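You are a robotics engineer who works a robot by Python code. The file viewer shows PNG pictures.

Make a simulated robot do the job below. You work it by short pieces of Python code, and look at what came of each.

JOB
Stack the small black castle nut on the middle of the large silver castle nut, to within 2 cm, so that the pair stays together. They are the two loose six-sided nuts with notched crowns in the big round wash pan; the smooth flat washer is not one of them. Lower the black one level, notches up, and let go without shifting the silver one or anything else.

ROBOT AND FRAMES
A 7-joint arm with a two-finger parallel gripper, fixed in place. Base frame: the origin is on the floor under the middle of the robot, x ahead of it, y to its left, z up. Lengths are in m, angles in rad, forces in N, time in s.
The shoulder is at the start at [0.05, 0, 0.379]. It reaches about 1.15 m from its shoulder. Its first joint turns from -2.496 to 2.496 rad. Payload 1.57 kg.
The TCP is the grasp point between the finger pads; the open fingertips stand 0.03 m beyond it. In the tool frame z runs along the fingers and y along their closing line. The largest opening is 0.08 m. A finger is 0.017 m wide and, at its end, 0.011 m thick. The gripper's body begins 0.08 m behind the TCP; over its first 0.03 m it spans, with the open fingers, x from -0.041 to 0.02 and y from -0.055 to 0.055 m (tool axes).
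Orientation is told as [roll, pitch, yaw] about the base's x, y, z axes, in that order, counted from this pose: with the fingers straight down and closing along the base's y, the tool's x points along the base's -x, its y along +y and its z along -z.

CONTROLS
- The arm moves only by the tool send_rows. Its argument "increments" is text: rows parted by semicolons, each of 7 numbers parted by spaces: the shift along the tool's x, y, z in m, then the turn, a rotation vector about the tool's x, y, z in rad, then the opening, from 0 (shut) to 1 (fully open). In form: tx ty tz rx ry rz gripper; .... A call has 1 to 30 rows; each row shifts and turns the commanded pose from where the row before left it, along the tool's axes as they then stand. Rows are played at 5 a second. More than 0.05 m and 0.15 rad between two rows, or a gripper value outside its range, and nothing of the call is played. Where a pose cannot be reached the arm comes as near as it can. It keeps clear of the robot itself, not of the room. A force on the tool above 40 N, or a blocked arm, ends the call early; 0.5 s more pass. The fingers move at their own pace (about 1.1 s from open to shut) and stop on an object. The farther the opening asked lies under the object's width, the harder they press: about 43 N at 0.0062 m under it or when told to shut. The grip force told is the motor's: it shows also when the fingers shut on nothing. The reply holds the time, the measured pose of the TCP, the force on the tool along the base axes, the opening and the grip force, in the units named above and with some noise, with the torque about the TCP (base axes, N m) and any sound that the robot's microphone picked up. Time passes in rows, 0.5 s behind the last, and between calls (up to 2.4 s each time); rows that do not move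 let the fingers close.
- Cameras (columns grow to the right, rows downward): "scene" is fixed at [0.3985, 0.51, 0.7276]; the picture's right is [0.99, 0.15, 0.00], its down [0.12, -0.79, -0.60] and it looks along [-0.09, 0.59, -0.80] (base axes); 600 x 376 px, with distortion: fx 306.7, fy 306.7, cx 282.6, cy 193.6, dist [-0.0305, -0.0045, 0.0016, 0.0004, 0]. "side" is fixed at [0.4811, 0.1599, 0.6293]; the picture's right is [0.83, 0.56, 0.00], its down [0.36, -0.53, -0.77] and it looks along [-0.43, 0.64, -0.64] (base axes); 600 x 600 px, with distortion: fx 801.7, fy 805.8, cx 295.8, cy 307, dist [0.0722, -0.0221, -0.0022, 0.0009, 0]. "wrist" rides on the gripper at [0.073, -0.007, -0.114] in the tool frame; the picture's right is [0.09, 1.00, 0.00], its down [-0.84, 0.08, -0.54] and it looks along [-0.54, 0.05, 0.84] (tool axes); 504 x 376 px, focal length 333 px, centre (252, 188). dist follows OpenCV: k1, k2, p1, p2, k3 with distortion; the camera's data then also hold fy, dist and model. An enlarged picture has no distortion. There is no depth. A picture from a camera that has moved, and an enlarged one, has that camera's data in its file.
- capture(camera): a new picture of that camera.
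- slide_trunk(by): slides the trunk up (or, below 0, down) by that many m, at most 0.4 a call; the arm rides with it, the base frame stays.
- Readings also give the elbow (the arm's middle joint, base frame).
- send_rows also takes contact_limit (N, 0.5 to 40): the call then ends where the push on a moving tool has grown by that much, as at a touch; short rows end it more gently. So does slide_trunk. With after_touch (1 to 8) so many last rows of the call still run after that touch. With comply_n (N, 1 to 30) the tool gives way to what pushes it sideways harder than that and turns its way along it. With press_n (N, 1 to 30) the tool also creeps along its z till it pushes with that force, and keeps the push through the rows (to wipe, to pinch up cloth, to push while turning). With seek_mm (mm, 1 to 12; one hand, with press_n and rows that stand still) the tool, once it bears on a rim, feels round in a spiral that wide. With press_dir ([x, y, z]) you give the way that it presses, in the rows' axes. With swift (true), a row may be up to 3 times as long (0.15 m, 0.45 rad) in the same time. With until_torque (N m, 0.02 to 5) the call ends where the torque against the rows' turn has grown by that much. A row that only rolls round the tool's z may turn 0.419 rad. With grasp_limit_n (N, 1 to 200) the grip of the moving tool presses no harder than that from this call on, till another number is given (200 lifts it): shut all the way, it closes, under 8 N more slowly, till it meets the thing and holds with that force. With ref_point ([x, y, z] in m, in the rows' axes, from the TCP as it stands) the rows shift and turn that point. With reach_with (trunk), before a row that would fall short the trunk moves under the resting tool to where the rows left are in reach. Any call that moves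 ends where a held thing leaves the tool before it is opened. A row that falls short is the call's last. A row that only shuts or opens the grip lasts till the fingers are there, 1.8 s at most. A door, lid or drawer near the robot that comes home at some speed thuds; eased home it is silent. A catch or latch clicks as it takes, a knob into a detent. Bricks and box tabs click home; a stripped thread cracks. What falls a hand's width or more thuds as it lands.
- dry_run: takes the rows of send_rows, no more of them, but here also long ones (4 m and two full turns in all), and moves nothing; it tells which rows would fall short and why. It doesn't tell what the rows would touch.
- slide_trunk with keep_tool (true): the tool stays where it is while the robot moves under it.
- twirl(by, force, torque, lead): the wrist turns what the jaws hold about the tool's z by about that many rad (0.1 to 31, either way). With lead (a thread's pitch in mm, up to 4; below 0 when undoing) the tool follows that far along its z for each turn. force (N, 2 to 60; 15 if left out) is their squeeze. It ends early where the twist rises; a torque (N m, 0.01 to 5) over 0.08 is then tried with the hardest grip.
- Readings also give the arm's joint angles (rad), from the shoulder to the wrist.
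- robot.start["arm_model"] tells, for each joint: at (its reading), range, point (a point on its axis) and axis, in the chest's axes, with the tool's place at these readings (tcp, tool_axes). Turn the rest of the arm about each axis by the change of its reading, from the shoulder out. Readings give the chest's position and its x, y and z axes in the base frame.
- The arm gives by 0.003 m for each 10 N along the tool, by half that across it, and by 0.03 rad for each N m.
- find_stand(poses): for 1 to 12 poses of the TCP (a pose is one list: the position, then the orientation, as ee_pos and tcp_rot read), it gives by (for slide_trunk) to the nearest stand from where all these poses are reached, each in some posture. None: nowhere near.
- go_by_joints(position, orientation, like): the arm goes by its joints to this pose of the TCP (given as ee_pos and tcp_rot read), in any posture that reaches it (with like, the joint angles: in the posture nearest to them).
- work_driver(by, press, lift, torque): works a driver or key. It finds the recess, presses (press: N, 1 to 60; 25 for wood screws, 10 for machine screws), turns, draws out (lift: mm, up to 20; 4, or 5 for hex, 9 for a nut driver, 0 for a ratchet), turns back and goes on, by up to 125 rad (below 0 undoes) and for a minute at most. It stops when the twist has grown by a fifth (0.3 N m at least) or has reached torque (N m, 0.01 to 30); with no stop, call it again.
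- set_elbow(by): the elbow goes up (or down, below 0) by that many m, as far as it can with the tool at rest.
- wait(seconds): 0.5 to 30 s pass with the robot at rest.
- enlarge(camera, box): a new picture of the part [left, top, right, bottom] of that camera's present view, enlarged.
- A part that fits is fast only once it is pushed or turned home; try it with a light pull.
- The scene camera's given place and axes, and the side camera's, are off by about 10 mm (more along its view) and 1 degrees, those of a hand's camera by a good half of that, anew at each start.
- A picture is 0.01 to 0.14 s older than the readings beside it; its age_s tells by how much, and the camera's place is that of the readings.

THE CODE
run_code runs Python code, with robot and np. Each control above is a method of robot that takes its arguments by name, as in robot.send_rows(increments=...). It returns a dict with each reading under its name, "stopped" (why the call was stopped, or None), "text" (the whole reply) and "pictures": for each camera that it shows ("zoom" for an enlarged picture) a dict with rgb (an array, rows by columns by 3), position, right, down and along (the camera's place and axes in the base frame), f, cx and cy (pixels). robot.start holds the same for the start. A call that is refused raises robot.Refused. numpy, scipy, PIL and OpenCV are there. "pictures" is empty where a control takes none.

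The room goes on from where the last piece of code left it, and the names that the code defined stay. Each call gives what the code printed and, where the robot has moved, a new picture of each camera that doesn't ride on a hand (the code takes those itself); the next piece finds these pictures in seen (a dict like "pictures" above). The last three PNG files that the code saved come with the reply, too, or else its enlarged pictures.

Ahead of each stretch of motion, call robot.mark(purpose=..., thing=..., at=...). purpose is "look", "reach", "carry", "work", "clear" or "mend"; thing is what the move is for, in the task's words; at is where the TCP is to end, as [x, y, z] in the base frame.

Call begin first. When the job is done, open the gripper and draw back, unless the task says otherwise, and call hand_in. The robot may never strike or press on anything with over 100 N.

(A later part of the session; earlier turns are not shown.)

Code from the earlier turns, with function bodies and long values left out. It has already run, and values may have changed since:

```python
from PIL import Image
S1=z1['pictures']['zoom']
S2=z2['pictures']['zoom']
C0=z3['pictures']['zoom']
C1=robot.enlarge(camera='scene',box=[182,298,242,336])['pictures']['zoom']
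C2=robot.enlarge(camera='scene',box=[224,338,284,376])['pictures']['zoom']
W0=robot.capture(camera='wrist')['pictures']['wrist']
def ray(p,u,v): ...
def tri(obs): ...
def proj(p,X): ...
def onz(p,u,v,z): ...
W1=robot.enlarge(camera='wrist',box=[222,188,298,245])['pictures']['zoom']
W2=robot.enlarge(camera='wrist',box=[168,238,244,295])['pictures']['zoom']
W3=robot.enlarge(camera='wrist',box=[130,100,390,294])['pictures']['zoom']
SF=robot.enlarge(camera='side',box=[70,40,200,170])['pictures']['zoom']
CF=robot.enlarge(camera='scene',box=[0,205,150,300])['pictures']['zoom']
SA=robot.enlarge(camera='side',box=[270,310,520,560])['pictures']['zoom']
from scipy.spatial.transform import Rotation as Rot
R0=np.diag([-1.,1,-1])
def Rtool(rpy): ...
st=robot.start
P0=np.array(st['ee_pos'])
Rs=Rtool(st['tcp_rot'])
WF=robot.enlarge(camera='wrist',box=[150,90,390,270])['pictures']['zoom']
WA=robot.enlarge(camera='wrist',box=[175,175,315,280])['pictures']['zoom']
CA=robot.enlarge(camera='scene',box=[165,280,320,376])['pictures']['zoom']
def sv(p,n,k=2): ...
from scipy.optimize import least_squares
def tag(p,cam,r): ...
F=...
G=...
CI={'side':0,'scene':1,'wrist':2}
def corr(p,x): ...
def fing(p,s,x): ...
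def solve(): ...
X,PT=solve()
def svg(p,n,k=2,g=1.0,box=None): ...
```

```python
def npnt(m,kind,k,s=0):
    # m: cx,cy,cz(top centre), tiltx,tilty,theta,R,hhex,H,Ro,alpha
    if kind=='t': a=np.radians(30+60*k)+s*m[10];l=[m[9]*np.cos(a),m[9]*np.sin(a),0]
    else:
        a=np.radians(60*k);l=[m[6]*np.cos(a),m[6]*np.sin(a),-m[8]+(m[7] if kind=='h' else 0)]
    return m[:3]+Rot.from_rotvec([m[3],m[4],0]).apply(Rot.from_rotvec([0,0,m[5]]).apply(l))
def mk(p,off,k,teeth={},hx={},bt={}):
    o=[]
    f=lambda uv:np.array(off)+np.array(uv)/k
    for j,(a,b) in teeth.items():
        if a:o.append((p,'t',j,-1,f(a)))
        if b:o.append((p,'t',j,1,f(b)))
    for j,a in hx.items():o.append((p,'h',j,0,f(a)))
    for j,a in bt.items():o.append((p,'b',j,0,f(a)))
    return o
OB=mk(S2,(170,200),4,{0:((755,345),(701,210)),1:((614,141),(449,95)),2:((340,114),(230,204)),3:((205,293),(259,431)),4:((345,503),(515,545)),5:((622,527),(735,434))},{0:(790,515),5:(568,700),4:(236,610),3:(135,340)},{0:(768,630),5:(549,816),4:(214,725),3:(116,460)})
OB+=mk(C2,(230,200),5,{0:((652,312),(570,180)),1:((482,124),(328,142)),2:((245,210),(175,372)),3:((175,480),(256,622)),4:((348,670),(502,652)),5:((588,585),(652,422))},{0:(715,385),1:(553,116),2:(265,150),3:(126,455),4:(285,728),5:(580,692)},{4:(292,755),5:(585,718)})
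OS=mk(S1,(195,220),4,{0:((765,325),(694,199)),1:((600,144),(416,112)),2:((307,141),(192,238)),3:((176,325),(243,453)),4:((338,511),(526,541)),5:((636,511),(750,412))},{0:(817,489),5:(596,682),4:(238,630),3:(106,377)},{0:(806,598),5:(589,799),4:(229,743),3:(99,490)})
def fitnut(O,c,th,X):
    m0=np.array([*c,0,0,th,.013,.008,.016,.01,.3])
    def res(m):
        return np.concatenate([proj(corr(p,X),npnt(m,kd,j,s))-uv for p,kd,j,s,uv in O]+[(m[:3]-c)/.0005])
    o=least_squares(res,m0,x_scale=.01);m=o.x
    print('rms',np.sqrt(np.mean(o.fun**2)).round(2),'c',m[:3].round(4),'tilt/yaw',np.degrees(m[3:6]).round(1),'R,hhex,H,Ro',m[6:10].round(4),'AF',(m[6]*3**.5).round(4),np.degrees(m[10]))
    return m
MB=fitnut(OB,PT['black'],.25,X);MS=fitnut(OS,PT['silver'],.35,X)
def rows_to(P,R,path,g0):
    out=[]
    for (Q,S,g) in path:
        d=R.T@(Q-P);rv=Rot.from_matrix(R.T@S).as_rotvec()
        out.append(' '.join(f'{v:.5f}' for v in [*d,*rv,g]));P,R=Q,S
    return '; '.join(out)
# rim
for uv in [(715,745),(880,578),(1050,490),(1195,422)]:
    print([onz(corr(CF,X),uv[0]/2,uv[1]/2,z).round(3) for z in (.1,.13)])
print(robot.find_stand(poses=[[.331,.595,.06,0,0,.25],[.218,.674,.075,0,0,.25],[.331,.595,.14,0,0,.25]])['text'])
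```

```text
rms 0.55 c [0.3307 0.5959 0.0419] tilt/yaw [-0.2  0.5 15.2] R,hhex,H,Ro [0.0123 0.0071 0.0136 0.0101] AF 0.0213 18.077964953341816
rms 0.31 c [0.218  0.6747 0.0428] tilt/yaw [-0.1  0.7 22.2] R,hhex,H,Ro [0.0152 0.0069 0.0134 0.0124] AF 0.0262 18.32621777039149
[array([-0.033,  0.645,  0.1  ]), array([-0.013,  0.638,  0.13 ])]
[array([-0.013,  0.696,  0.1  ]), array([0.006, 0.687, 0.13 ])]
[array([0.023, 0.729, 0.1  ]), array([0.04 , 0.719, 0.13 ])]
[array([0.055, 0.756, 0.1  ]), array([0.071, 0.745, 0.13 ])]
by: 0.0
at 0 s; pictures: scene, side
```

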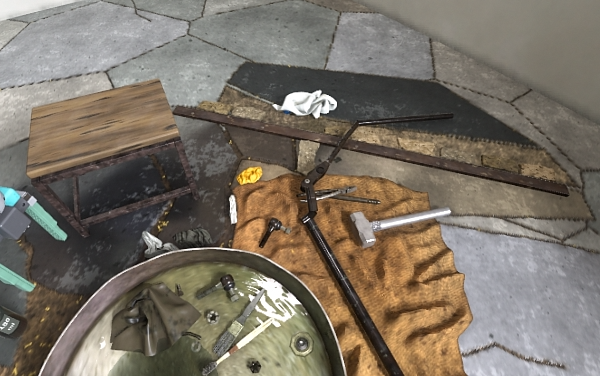

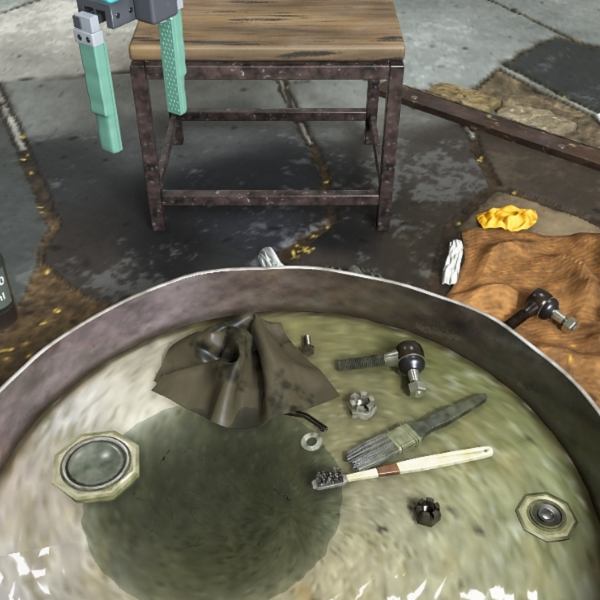

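```python
import cv2
SS=tag(dict(st['pictures']['side']),'side',st);CC=tag(dict(st['pictures']['scene']),'scene',st)
def und(p,u,v):
    K=np.array([[p['f'],0,p['cx']],[0,p['fy'],p['cy']],[0,0,1]])
    a=cv2.undistortPoints(np.array([[[u,v]]],float),K,p['dist'],P=K)[0,0];return (corr(p,X),a[0],a[1])
print('stool',tri([und(SS,131,55),und(CC,27,175)]),tri([und(SS,404,52),und(CC,180,135)]))
rp=[und(SS,*a) for a in [(0,387),(100,312),(260,267),(430,290),(550,360),(598,412)]]+[und(CC,*a) for a in [(40,374),(110,280),(210,248),(290,272),(330,325),(346,374)]]
o=least_squares(lambda m:[np.linalg.norm(onz(p,u,v,m[2])[:2]-m[:2])-m[3] for p,u,v in rp],[.2,.55,.12,.3]);print('rim',o.x,o.fun.round(3))
def bez(pts,n,ease=True):
    pts=np.array(pts);from math import comb
    t=np.linspace(0,1,400);m=len(pts)-1
    B=sum(comb(m,i)*((1-t)**(m-i)*t**i)[:,None]*pts[i] for i in range(m+1))
    L=np.r_[0,np.cumsum(np.linalg.norm(np.diff(B,axis=0),axis=1))]
    s=np.arange(1,n+1)/n
    if ease:s=s*s*(3-2*s)
    return np.stack([np.interp(s*L[-1],L,B[:,k]) for k in range(3)],1),s
from scipy.spatial.transform import Slerp
YAW=MB[5]-np.pi/3
RG=Rtool([0,0,YAW])
PRE=np.array([MB[0],MB[1],0.097])
Q,s=bez([P0,[.15,.625,.315],[PRE[0],PRE[1],.26],PRE],17)
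sl=Slerp([0,1],Rot.from_matrix([Rs,RG]))
GO=0.5
rows1=rows_to(P0,Rs,[(q,sl(min(1,t/.9)).as_matrix(),1+(GO-1)*min(1,t/.8)) for q,t in zip(Q,s)],1)
print(robot.dry_run(increments=rows1)['text'])
print(robot.find_stand(poses=[[.331,.595,.058,0,0,YAW],[.218,.674,.07,0,0,YAW]])['text'])
```

```text
stool (array([-0.21022209,  0.83804903,  0.24799691]), [np.float64(0.0019738970299939314), np.float64(0.0019738970299940563)]) (array([0.07379173, 1.00256206, 0.25743011]), [np.float64(0.0019950018767280727), np.float64(0.0019950018767280844)])
rim [0.22291708 0.53437212 0.08382433 0.29078429] [ 0.001 -0.     0.001 -0.    -0.001  0.    -0.002  0.005 -0.005  0.003 -0.001 -0.   ]
every row is in reach
by: 0.0
at 0 s; pictures: scene, side
```

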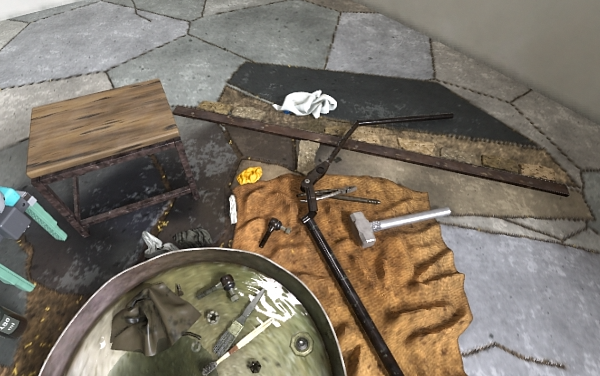

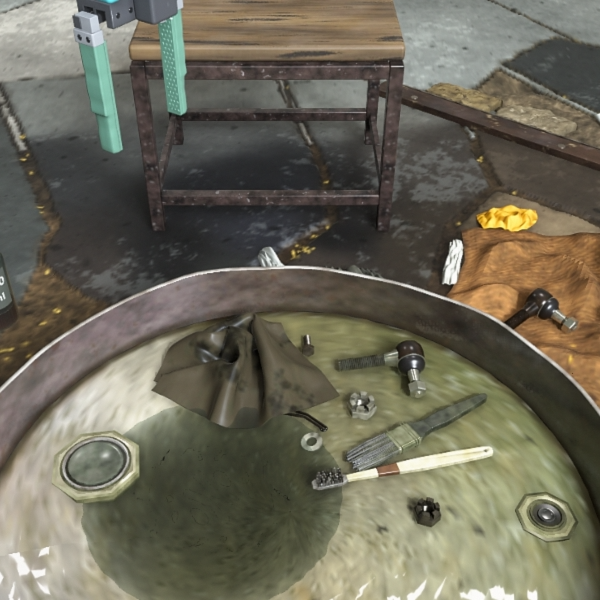

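```python
robot.mark(purpose='reach',thing='small black castle nut',at=[float(v) for v in PRE])
r1=robot.send_rows(increments=rows1)
print(r1['text'])
def enl(cam,box,r):
    z=robot.enlarge(camera=cam,box=[int(b) for b in box]);return tag(z['pictures']['zoom'],cam,z if 'ee_pos' in z else r)
c=robot.capture(camera='wrist');print(c.keys())
Wb=tag(c['pictures']['wrist'],'wrist',c if 'ee_pos' in c else r1)
Wb2=enl('wrist',[180,75,350,202],r1)
Sb=enl('side',[365,435,485,555],r1)
svg(Wb,'a',2);svg(Wb2,'b',3,.7);svg(Sb,'c',2,.8)
```

```text
t: 4.5
ee_pos: [0.3298, 0.5963, 0.0973]
tcp_rot: [0.003, 0.001, -0.785]
force: [-0.2, 0.2, -0.2]
ft_torque: [0.0, 0.02, 0.01]
width: 0.0402
gripper_force: 0.0
joint angles: [-1.108, 0.469, -0.017, 0.236, 0.01, 0.262, 1.92]
elbow: [0.2659, 0.4549, 0.54]
joints allow a turn about the tool's z of: [1.222, -5.236]
trunk travel left (down, up): [-0.099, 0.111]
chest position: [0.0008, 0.002, 0.4645]
chest axes: [[1.0, 0.0, -0.001], [0.0, 1.0, -0.0045], [0.001, 0.0045, 1.0]]
dict_keys(['stopped', 'text', 'taken', 'pictures'])
at 5 s; pictures: scene, side, a.png, b.png, c.png
```

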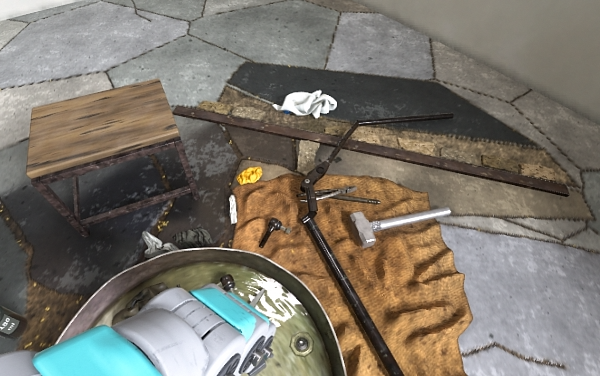

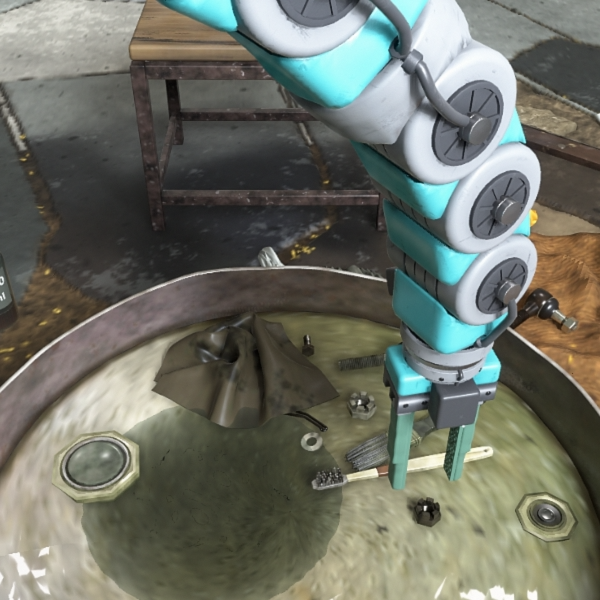

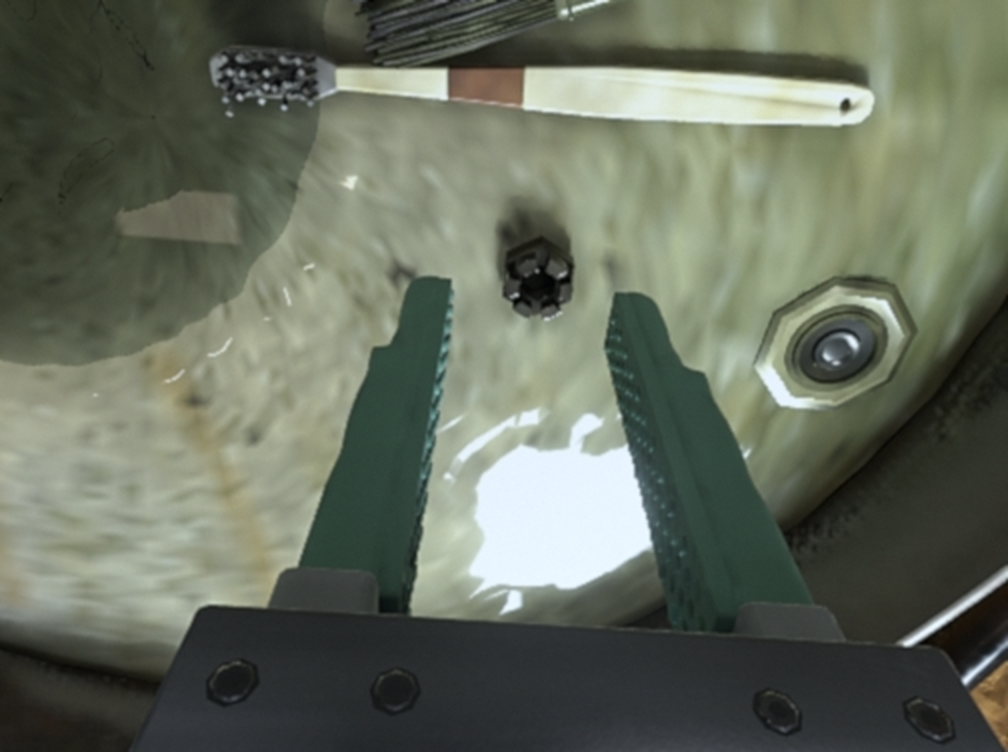

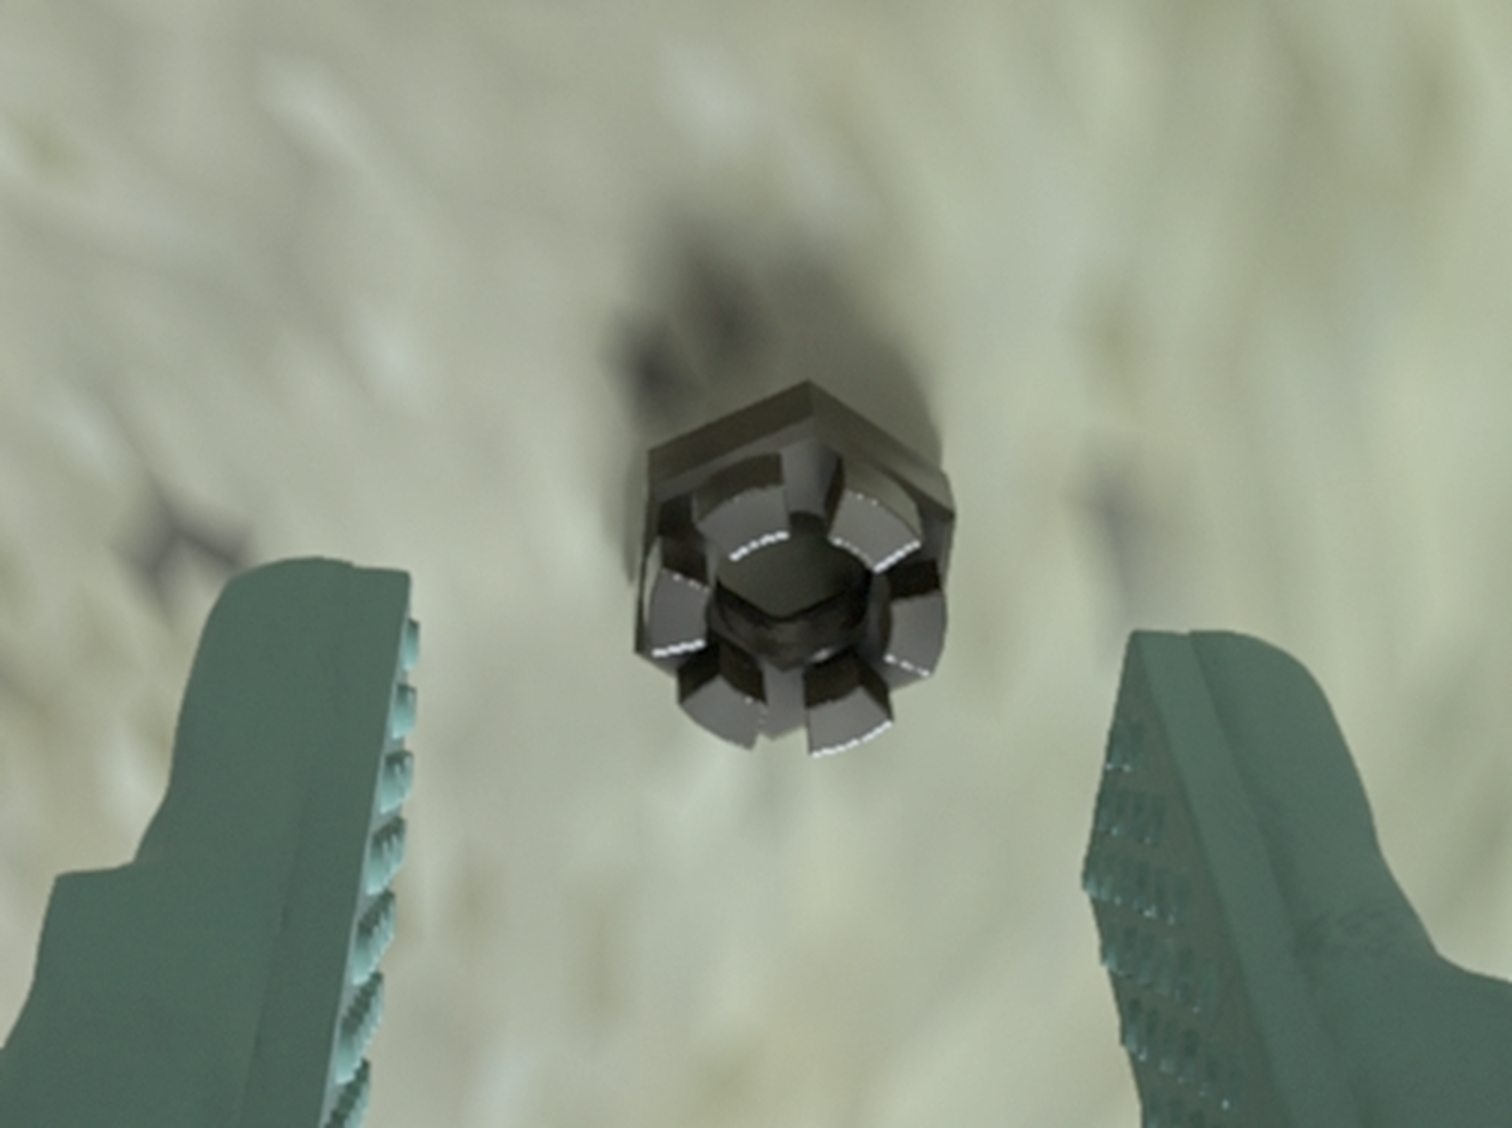

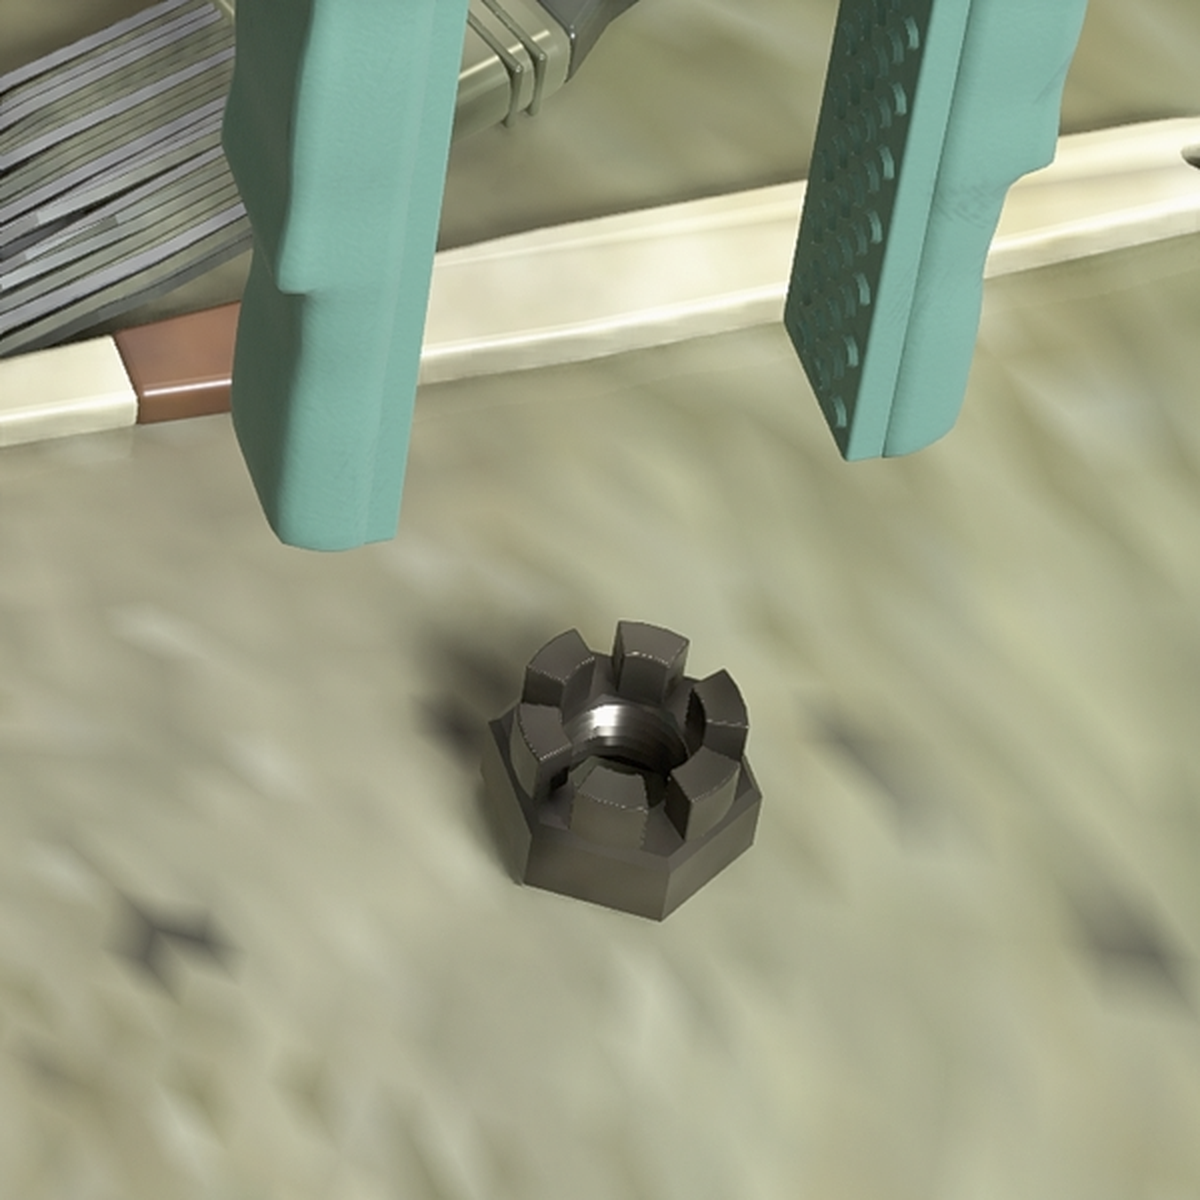

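```python
G+=[((1,-1),Wb2,410,573,3),((1,1),Wb2,1131,631,3),((-1,1),Wb2,1083,885,3),((-1,-1),Sb,397,539,2),((-1,1),Sb,846,461,2),((1,1),Sb,784,320,2)]
F['black']=[(S2,170+481/4,200+316/4,1),(C2,230+413/5,200+393/5,1),(WA,331,1022,3),(Wb2,797,623,3)]
F['silver'][0]=(S1,195+470/4,220+325/4,1)
F['hole'].append((Wb,846,105,2));F['b1'].append((Wb,448,68,2));F['b2'].append((Wb,525,67,2));F['b3'].append((Wb,523,107,2));F['b4'].append((Wb,448,100,2))
X,PT=solve()
OB2=mk(Wb2,(0,0),3,{0:((931,675),(941,590)),1:((920,543),(845,489)),2:((782,484),(697,523)),3:((661,568),(651,655)),4:((678,702),(753,751)),5:((811,757),(893,722))},{2:(813,415),1:(956,515),3:(648,487),4:(635,652)},{2:(808,380),1:(947,476),3:(649,451)})
MB=fitnut(OB+OB2,PT['black'],.25,X);MS=fitnut(OS,PT['silver'],.35,X)
print(c['taken'], Wb['position'],Wb2['position'], Wb['R'].T@(Wb['position']-Wb['P']), W0['R'].T@(W0['position']-W0['P']))
```

```text
cost 20.193571054073864 119 2.0317472763973257
[[ 0.0046 -0.0004 -0.0129  0.0041  0.0056  0.0112]
 [ 0.0018 -0.0088 -0.0211  0.0127  0.0063 -0.012 ]
 [-0.0053  0.001  -0.0122  0.0092 -0.0108 -0.0012]] [-0.0004  0.0006  0.0006]
cloth [0.1948 0.6779 0.0237] [0.0004 0.0005 0.0012]
washer [0.2015 0.6118 0.0185] [0.0003 0.0005 0.0012]
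hole [0.3529 0.692  0.0248] [0.0004 0.0004 0.0012]
silver [0.2228 0.6748 0.0352] [0.0004 0.0005 0.0012]
black [0.3384 0.594  0.0346] [0.0003 0.0003 0.0011]
b1 [0.2748 0.6133 0.0253] [0.0003 0.0003 0.0012]
b2 [0.288  0.6296 0.0251] [0.0003 0.0003 0.0012]
b3 [0.2953 0.6226 0.0256] [0.0003 0.0003 0.0012]
b4 [0.2804 0.608  0.0256] [0.0003 0.0003 0.0012]
rms 0.73 c [0.3385 0.594  0.0346] tilt/yaw [-0.3  0.5 15.1] R,hhex,H,Ro [0.0126 0.0073 0.014  0.0103] AF 0.0218 18.14317805321621
rms 0.29 c [0.2229 0.675  0.0353] tilt/yaw [-0.3  0.7 22.1] R,hhex,H,Ro [0.0156 0.0071 0.0138 0.0127] AF 0.0269 18.326217673825997
 [0.2736 0.6429 0.2118] [0.2736 0.6429 0.2118] [ 0.07280774 -0.00641597 -0.11444701] [ 0.07362023 -0.00656825 -0.11390724]
at 5 s; pictures: none, as the robot has not moved
```

```python
Pc=np.array([0.3299,0.5961,0.0974])
GR=np.array([MB[0],MB[1],0.0535])
Q,s=bez([Pc,[GR[0],GR[1],.085],[GR[0],GR[1],.075],GR],10,ease=False)
robot.mark(purpose='reach',thing='small black castle nut',at=[float(v) for v in GR])
r2=robot.send_rows(increments=rows_to(Pc,RG,[(q,RG,GO) for q in Q],GO),contact_limit=5)
print(r2['text'])
Wc=enl('wrist',[180,100,350,227],r2)
Sc=enl('side',[365,445,485,565],r2)
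svg(Wc,'b',3,.7);svg(Sc,'c',2,.8)
```

```text
t: 6.9
ee_pos: [0.3416, 0.5937, 0.0535]
tcp_rot: [0.003, 0.001, -0.785]
force: [-0.1, -0.6, -0.6]
ft_torque: [0.0, -0.01, -0.04]
width: 0.0402
gripper_force: 0.2
joint angles: [-1.161, 0.515, 0.035, 0.206, 0.0, 0.257, 1.878]
elbow: [0.271, 0.459, 0.5013]
joints allow a turn about the tool's z of: [1.222, -5.236]
trunk travel left (down, up): [-0.099, 0.111]
chest position: [-0.0001, 0.0017, 0.4737]
chest axes: [[1.0, 0.0001, -0.0011], [-0.0001, 1.0, -0.0046], [0.0011, 0.0046, 1.0]]
at 7 s; pictures: scene, side, b.png, c.png
```

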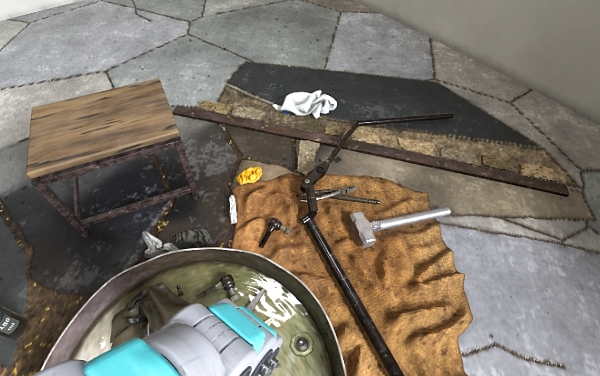

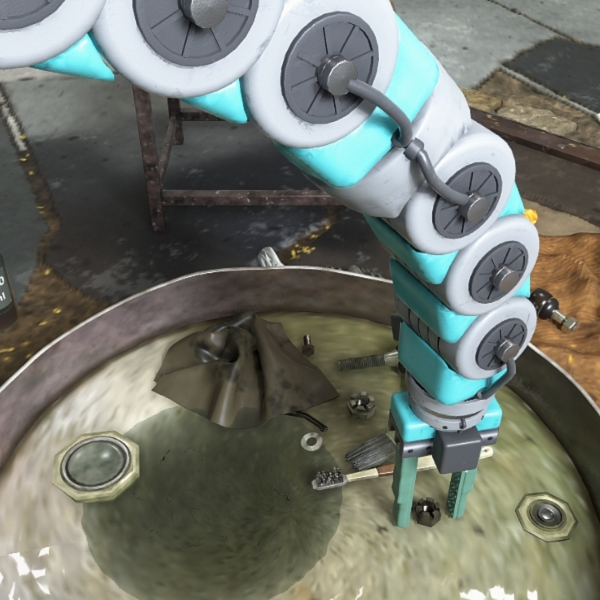

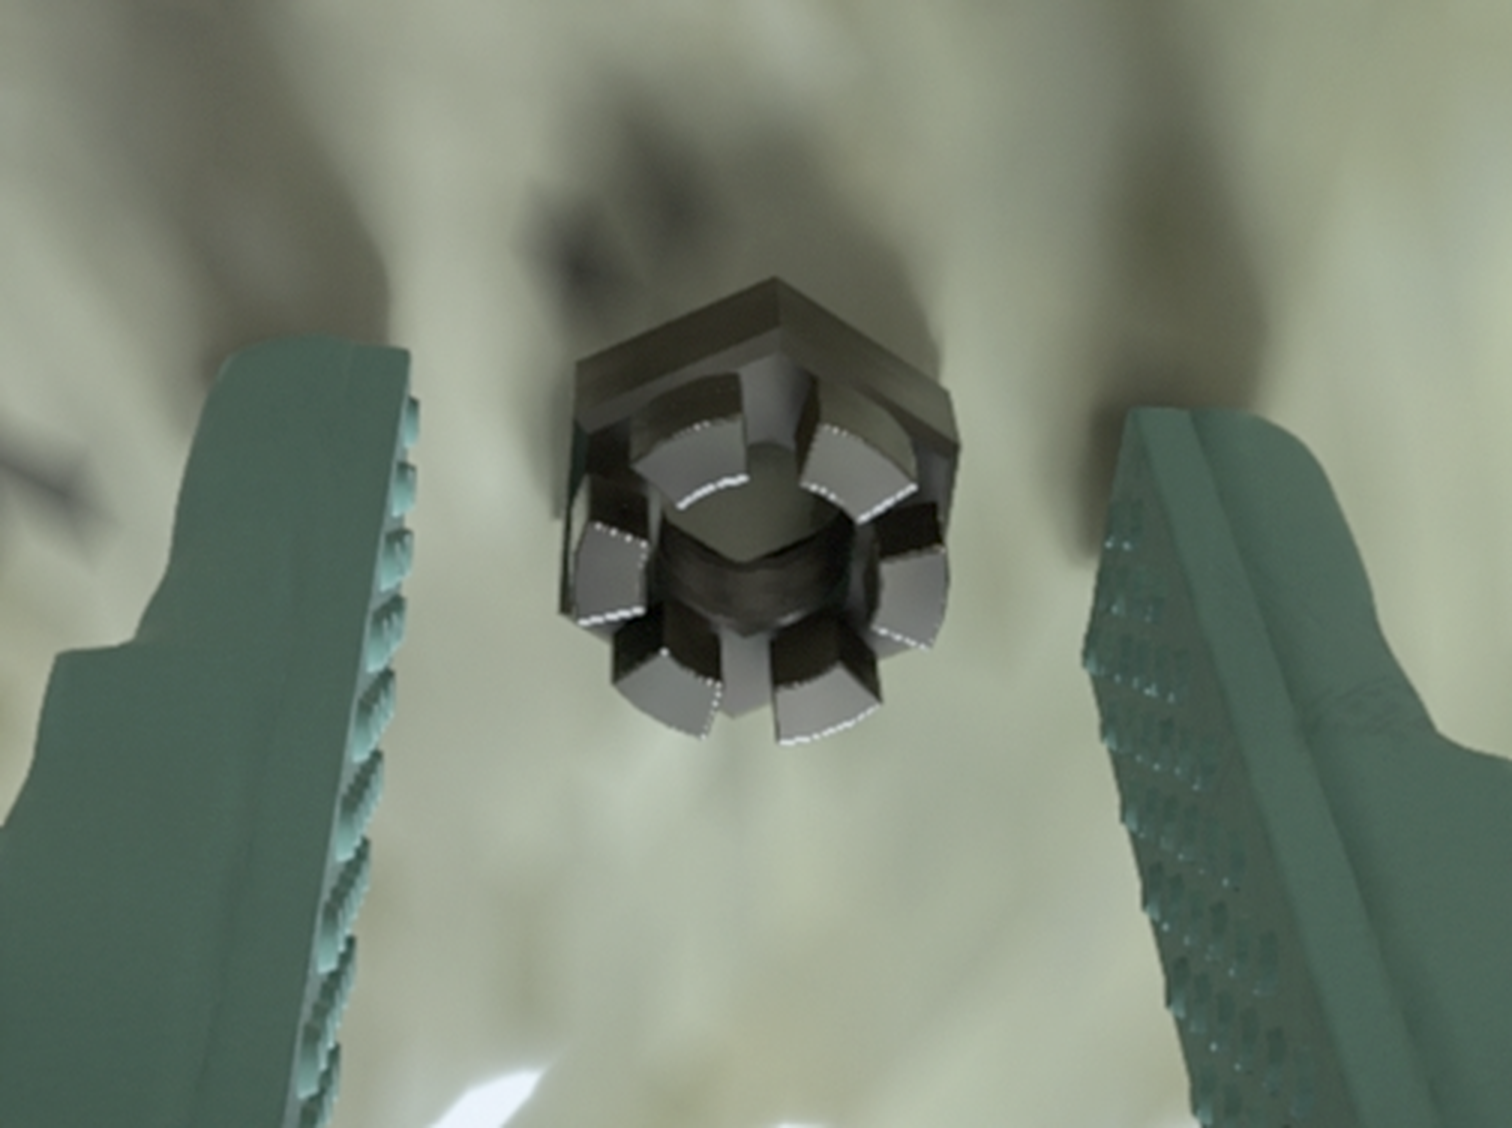

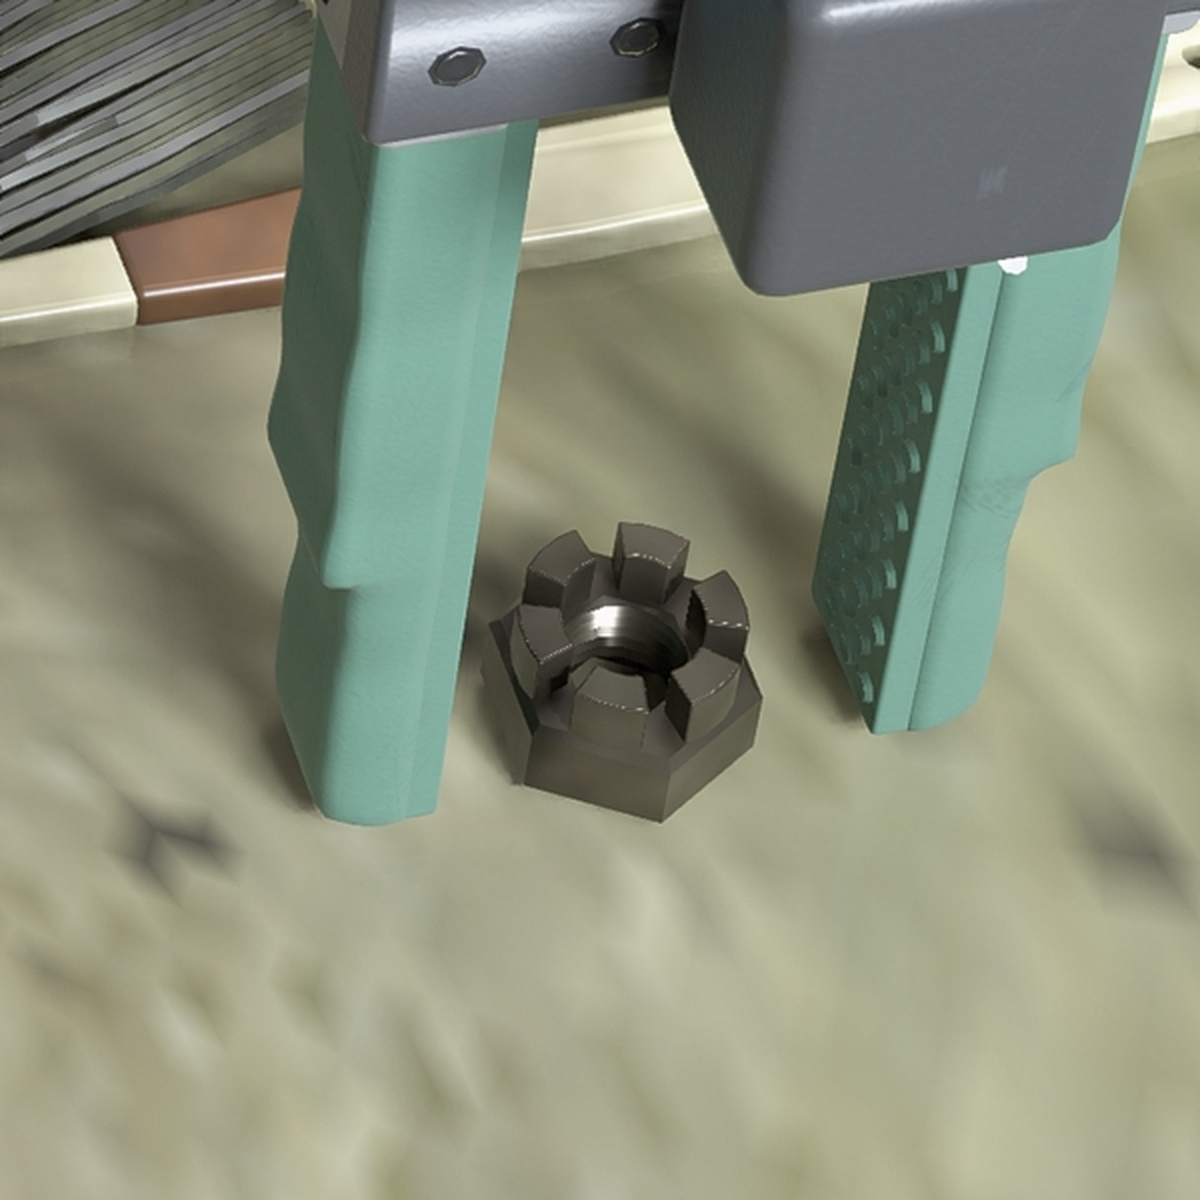

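```python
T={0:((931,647),(944,545)),1:((916,486),(820,423)),2:((742,418),(633,470)),3:((592,522),(579,624)),4:((613,681),(705,738)),5:((779,744),(880,703))}
cu=np.mean([p for v in T.values() for p in v],0);print(cu)
F['black'].append((Wc,cu[0],cu[1]+2,3))
G+=[((1,-1),Wc,410,350,3),((1,1),Wc,1130,408,3),((-1,1),Wc,1083,662,3),((-1,-1),Sc,435,812,2),((-1,1),Sc,873,734,2),((1,1),Sc,813,595,2)]
X,PT=solve()
OB3=mk(Wc,(0,0),3,T,{2:(779,330),1:(960,447),3:(573,415),4:(559,612)},{2:(776,276),1:(948,390),3:(577,363)})
MB=fitnut(OB+OB2+OB3,PT['black'],.25,X);MS=fitnut(OS,PT['silver'],.35,X)
print('nut top in tool',Wc['R'].T@(MB[:3]-Wc['P']))
```

```text
[761.16666667 583.41666667]
cost 81.96168990750147 133 4.217711474621332
[[-0.0012 -0.0048 -0.0153 -0.0015  0.0135  0.0094]
 [-0.0005 -0.0076 -0.0239  0.0157  0.0116 -0.0125]
 [-0.0056  0.0015 -0.0124  0.0091 -0.0086  0.0049]] [-0.0004  0.0007  0.0007]
cloth [0.1959 0.6786 0.023 ] [0.0004 0.0005 0.0012]
washer [0.2024 0.6124 0.0176] [0.0003 0.0004 0.0011]
hole [0.3545 0.6924 0.0245] [0.0004 0.0004 0.0012]
silver [0.2239 0.6754 0.0347] [0.0003 0.0004 0.0011]
black [0.3394 0.5942 0.0339] [0.0002 0.0002 0.0011]
b1 [0.2757 0.6136 0.0247] [0.0003 0.0003 0.0011]
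b2 [0.289  0.6299 0.0246] [0.0003 0.0003 0.0011]
b3 [0.2963 0.6229 0.025 ] [0.0003 0.0003 0.0011]
b4 [0.2813 0.6083 0.025 ] [0.0003 0.0003 0.0011]
rms 2.18 c [0.3395 0.5944 0.0338] tilt/yaw [-0.2  0.2 14.9] R,hhex,H,Ro [0.0126 0.0073 0.014  0.0104] AF 0.0219 18.183194944110426
rms 0.29 c [0.2241 0.6755 0.0348] tilt/yaw [-0.4  0.2 21.8] R,hhex,H,Ro [0.0156 0.0071 0.0138 0.0128] AF 0.0271 18.32621676880378
nut top in tool [ 0.00192673 -0.00102574  0.01969672]
at 7 s; pictures: none, as the robot has not moved
```

```python
def pid(p): return tuple(p['P'])
def solve2(sig=.0015):
    names=list(F)
    poses=[]
    for p in [o[0] for n in names for o in F[n] if o[0]['cam']=='wrist']+[g[1] for g in G]:
        if pid(p) not in poses:poses.append(pid(p))
    n0=21+3*len(poses)
    x0=np.concatenate([X[:21],np.zeros(3*len(poses))]+[tri([(corr(p,X),u/k,v/k) for p,u,v,k in F[n]])[0] for n in names])
    def off(p,x):
        i=poses.index(pid(p));return x[21+3*i:24+3*i]
    def cq(p,x):
        q=corr(p,x)
        if p['cam']=='wrist':q['position']=q['position']+off(p,x)
        return q
    def res(x):
        r=[x[:21]/np.array([.007,.007,.015,.012,.012,.012]*2+[.004,.004,.008,.007,.007,.007]+[.0005,.001,.001]),x[21:n0]/sig]
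        for i,n in enumerate(names):
            Y=x[n0+3*i:n0+3+3*i]
            for p,u,v,k in F[n]:
                q=cq(p,x);r.append((proj(q,Y)-np.array([u,v])/k)/q['f']*((Y-q['position'])@q['along'])/.0003)
        for s,p,u,v,k in G:
            q=cq(p,x);Y=fing(p,s,x)+off(p,x);r.append((proj(q,Y)-np.array([u,v])/k)/q['f']*((Y-q['position'])@q['along'])/.0003)
        return np.concatenate(r)
    o=least_squares(res,x0,x_scale=.01);x=o.x
    sd=np.sqrt(np.diag(np.linalg.inv(o.jac.T@o.jac)))
    print('cost',o.cost,len(o.fun),np.abs(o.fun).max());print(x[:18].reshape(3,6).round(4),x[18:21].round(4));print('pose offsets',x[21:n0].reshape(-1,3).round(4))
    for i,n in enumerate(names):print(n,x[n0+3*i:n0+3+3*i].round(4),sd[n0+3*i:n0+3+3*i].round(4))
    return x,{n:x[n0+3*i:n0+3+3*i] for i,n in enumerate(names)},{k:x[21+3*i:24+3*i] for i,k in enumerate(poses)}
X,PT,OFF=solve2()
print('nut top in tool',Wc['R'].T@(PT['black']-Wc['P']-OFF[pid(Wc)]))
print(Wc['R'].T@(Wc['position']-Wc['P']))
```

```text
cost 84.98273599491421 142 5.870586052721493
[[ 0.0033 -0.0007 -0.0124  0.0032  0.008   0.0083]
 [ 0.0003 -0.0081 -0.0212  0.0142  0.0087 -0.0145]
 [-0.0055  0.0016 -0.0125  0.0084 -0.0094 -0.0014]] [-0.0003  0.0006  0.0004]
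pose offsets [[ 0.0004 -0.0003 -0.0011]
 [ 0.0005  0.0008 -0.0006]
 [-0.0011 -0.0006  0.0012]]
cloth [0.1958 0.6782 0.0236] [0.001  0.001  0.0015]
washer [0.2025 0.6122 0.0183] [0.0009 0.001  0.0015]
hole [0.3537 0.6925 0.025 ] [0.0011 0.001  0.0015]
silver [0.2237 0.6751 0.0352] [0.0009 0.001  0.0014]
black [0.3391 0.5944 0.0347] [0.001  0.0009 0.0014]
b1 [0.2757 0.6137 0.0253] [0.0009 0.0009 0.0014]
b2 [0.2889 0.63   0.0251] [0.001  0.0009 0.0015]
b3 [0.2962 0.6231 0.0256] [0.001  0.0009 0.0015]
b4 [0.2813 0.6085 0.0256] [0.001  0.0009 0.0014]
nut top in tool [ 0.00192526 -0.00008273  0.02004433]
[ 0.07492828 -0.00698381 -0.11344659]
at 7 s; pictures: none, as the robot has not moved
```

```python
def Mc(p):return np.stack([p['right'],p['down'],p['along']],1)
MT=Rot.from_matrix([p['R'].T@Mc(p) for p in (W0,Wb,Wc)]).mean().as_matrix()
CT=np.array([.0732,-.0066,-.1141])
def pose_from(p):
    R=Mc(p)@MT.T;return p['position']-R@CT,R
for w,grp in [(W0,[W0,W1,W2,W3,WF,WA,SF,CF]),(Wb2,[Wb,Wb2,Sb]),(Wc,[Wc,Sc])]:
    P,R=pose_from(w);print(P.round(4),w['P'],Rot.from_matrix(R@R0.T).as_euler('xyz').round(4))
    for p in grp:p['P']=P;p['R']=R
X,PT,OFF=solve2(.0005)
print('nut top in tool',Wc['R'].T@(PT['black']-Wc['P']-OFF[pid(Wc)]))
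for i in range(2):
    w=robot.capture(camera='wrist')['pictures']['wrist'];print(pose_from(w)[0].round(4),w['age_s'])
```

```text
[-0.0126  0.6526  0.315 ] [-0.0124  0.6525  0.315 ] [-0.0017 -0.0012  0.0004]
[0.33   0.5961 0.0976] [0.3298 0.5963 0.0973] [ 0.002   0.0018 -0.7853]
[0.34   0.5948 0.0527] [0.3416 0.5937 0.0535] [ 0.0027  0.0023 -0.7841]
cost 26.156859636061558 142 1.5655089830047086
[[ 0.0042 -0.0005 -0.0136  0.0043  0.0065  0.0097]
 [ 0.001  -0.0089 -0.0219  0.0141  0.0076 -0.0138]
 [-0.0056  0.0012 -0.0125  0.0093 -0.0084 -0.0006]] [-0.0004  0.0007  0.0004]
pose offsets [[ 0.     -0.0002 -0.0001]
 [ 0.0002  0.0007 -0.0002]
 [-0.0003 -0.0005  0.0003]]
cloth [0.195  0.6787 0.0235] [0.0004 0.0005 0.0011]
washer [0.2018 0.6125 0.0182] [0.0004 0.0005 0.0011]
hole [0.3533 0.693  0.0247] [0.0005 0.0005 0.0012]
silver [0.2231 0.6755 0.0351] [0.0004 0.0005 0.0011]
black [0.3388 0.5948 0.0343] [0.0004 0.0004 0.0011]
b1 [0.2751 0.614  0.0251] [0.0004 0.0004 0.0011]
b2 [0.2883 0.6304 0.0249] [0.0004 0.0004 0.0011]
b3 [0.2957 0.6234 0.0254] [0.0004 0.0004 0.0011]
b4 [0.2808 0.6088 0.0254] [0.0004 0.0004 0.0011]
nut top in tool [ 0.00099145 -0.00033984  0.01869855]
[0.34   0.5948 0.0527] 0.024
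[0.34   0.5948 0.0527] 0.024
at 7 s; pictures: none, as the robot has not moved
```

```python
r3=robot.send_rows(increments='0 0 0 0 0 0 0',grasp_limit_n=15)
print(r3['text'])
def look(r,wbox,sbox):
    w=enl('wrist',wbox,r);s=enl('side',sbox,r)
    P,R=pose_from(w)
    for p in (w,s):p['P']=P;p['R']=R
    print('pose',P.round(4),Rot.from_matrix(R@R0.T).as_euler('xyz').round(4))
    svg(w,'b',3,.7);svg(s,'c',2,.8);return w,s
Wd,Sd=look(r3,[180,100,350,227],[365,445,485,565])
```

```text
t: 8.7
ee_pos: [0.3414, 0.5937, 0.0533]
tcp_rot: [0.005, 0.003, -0.785]
force: [-0.4, 0.3, -0.1]
mean force: [-0.13, 0.16, 0.19]
ft_torque: [0.0, 0.06, 0.0]
width: 0.0247
gripper_force: 11.9
joint angles: [-1.161, 0.513, 0.033, 0.208, 0.003, 0.253, 1.876]
elbow: [0.271, 0.459, 0.5013]
joints allow a turn about the tool's z of: [1.222, -5.236]
trunk travel left (down, up): [-0.109, 0.101]
chest position: [-0.0001, 0.0016, 0.4738]
chest axes: [[1.0, 0.0, -0.001], [0.0, 1.0, -0.0045], [0.001, 0.0045, 1.0]]
pose [0.3401 0.5941 0.0531] [ 0.0044  0.0037 -0.7846]
at 9 s; pictures: scene, side, b.png, c.png
```

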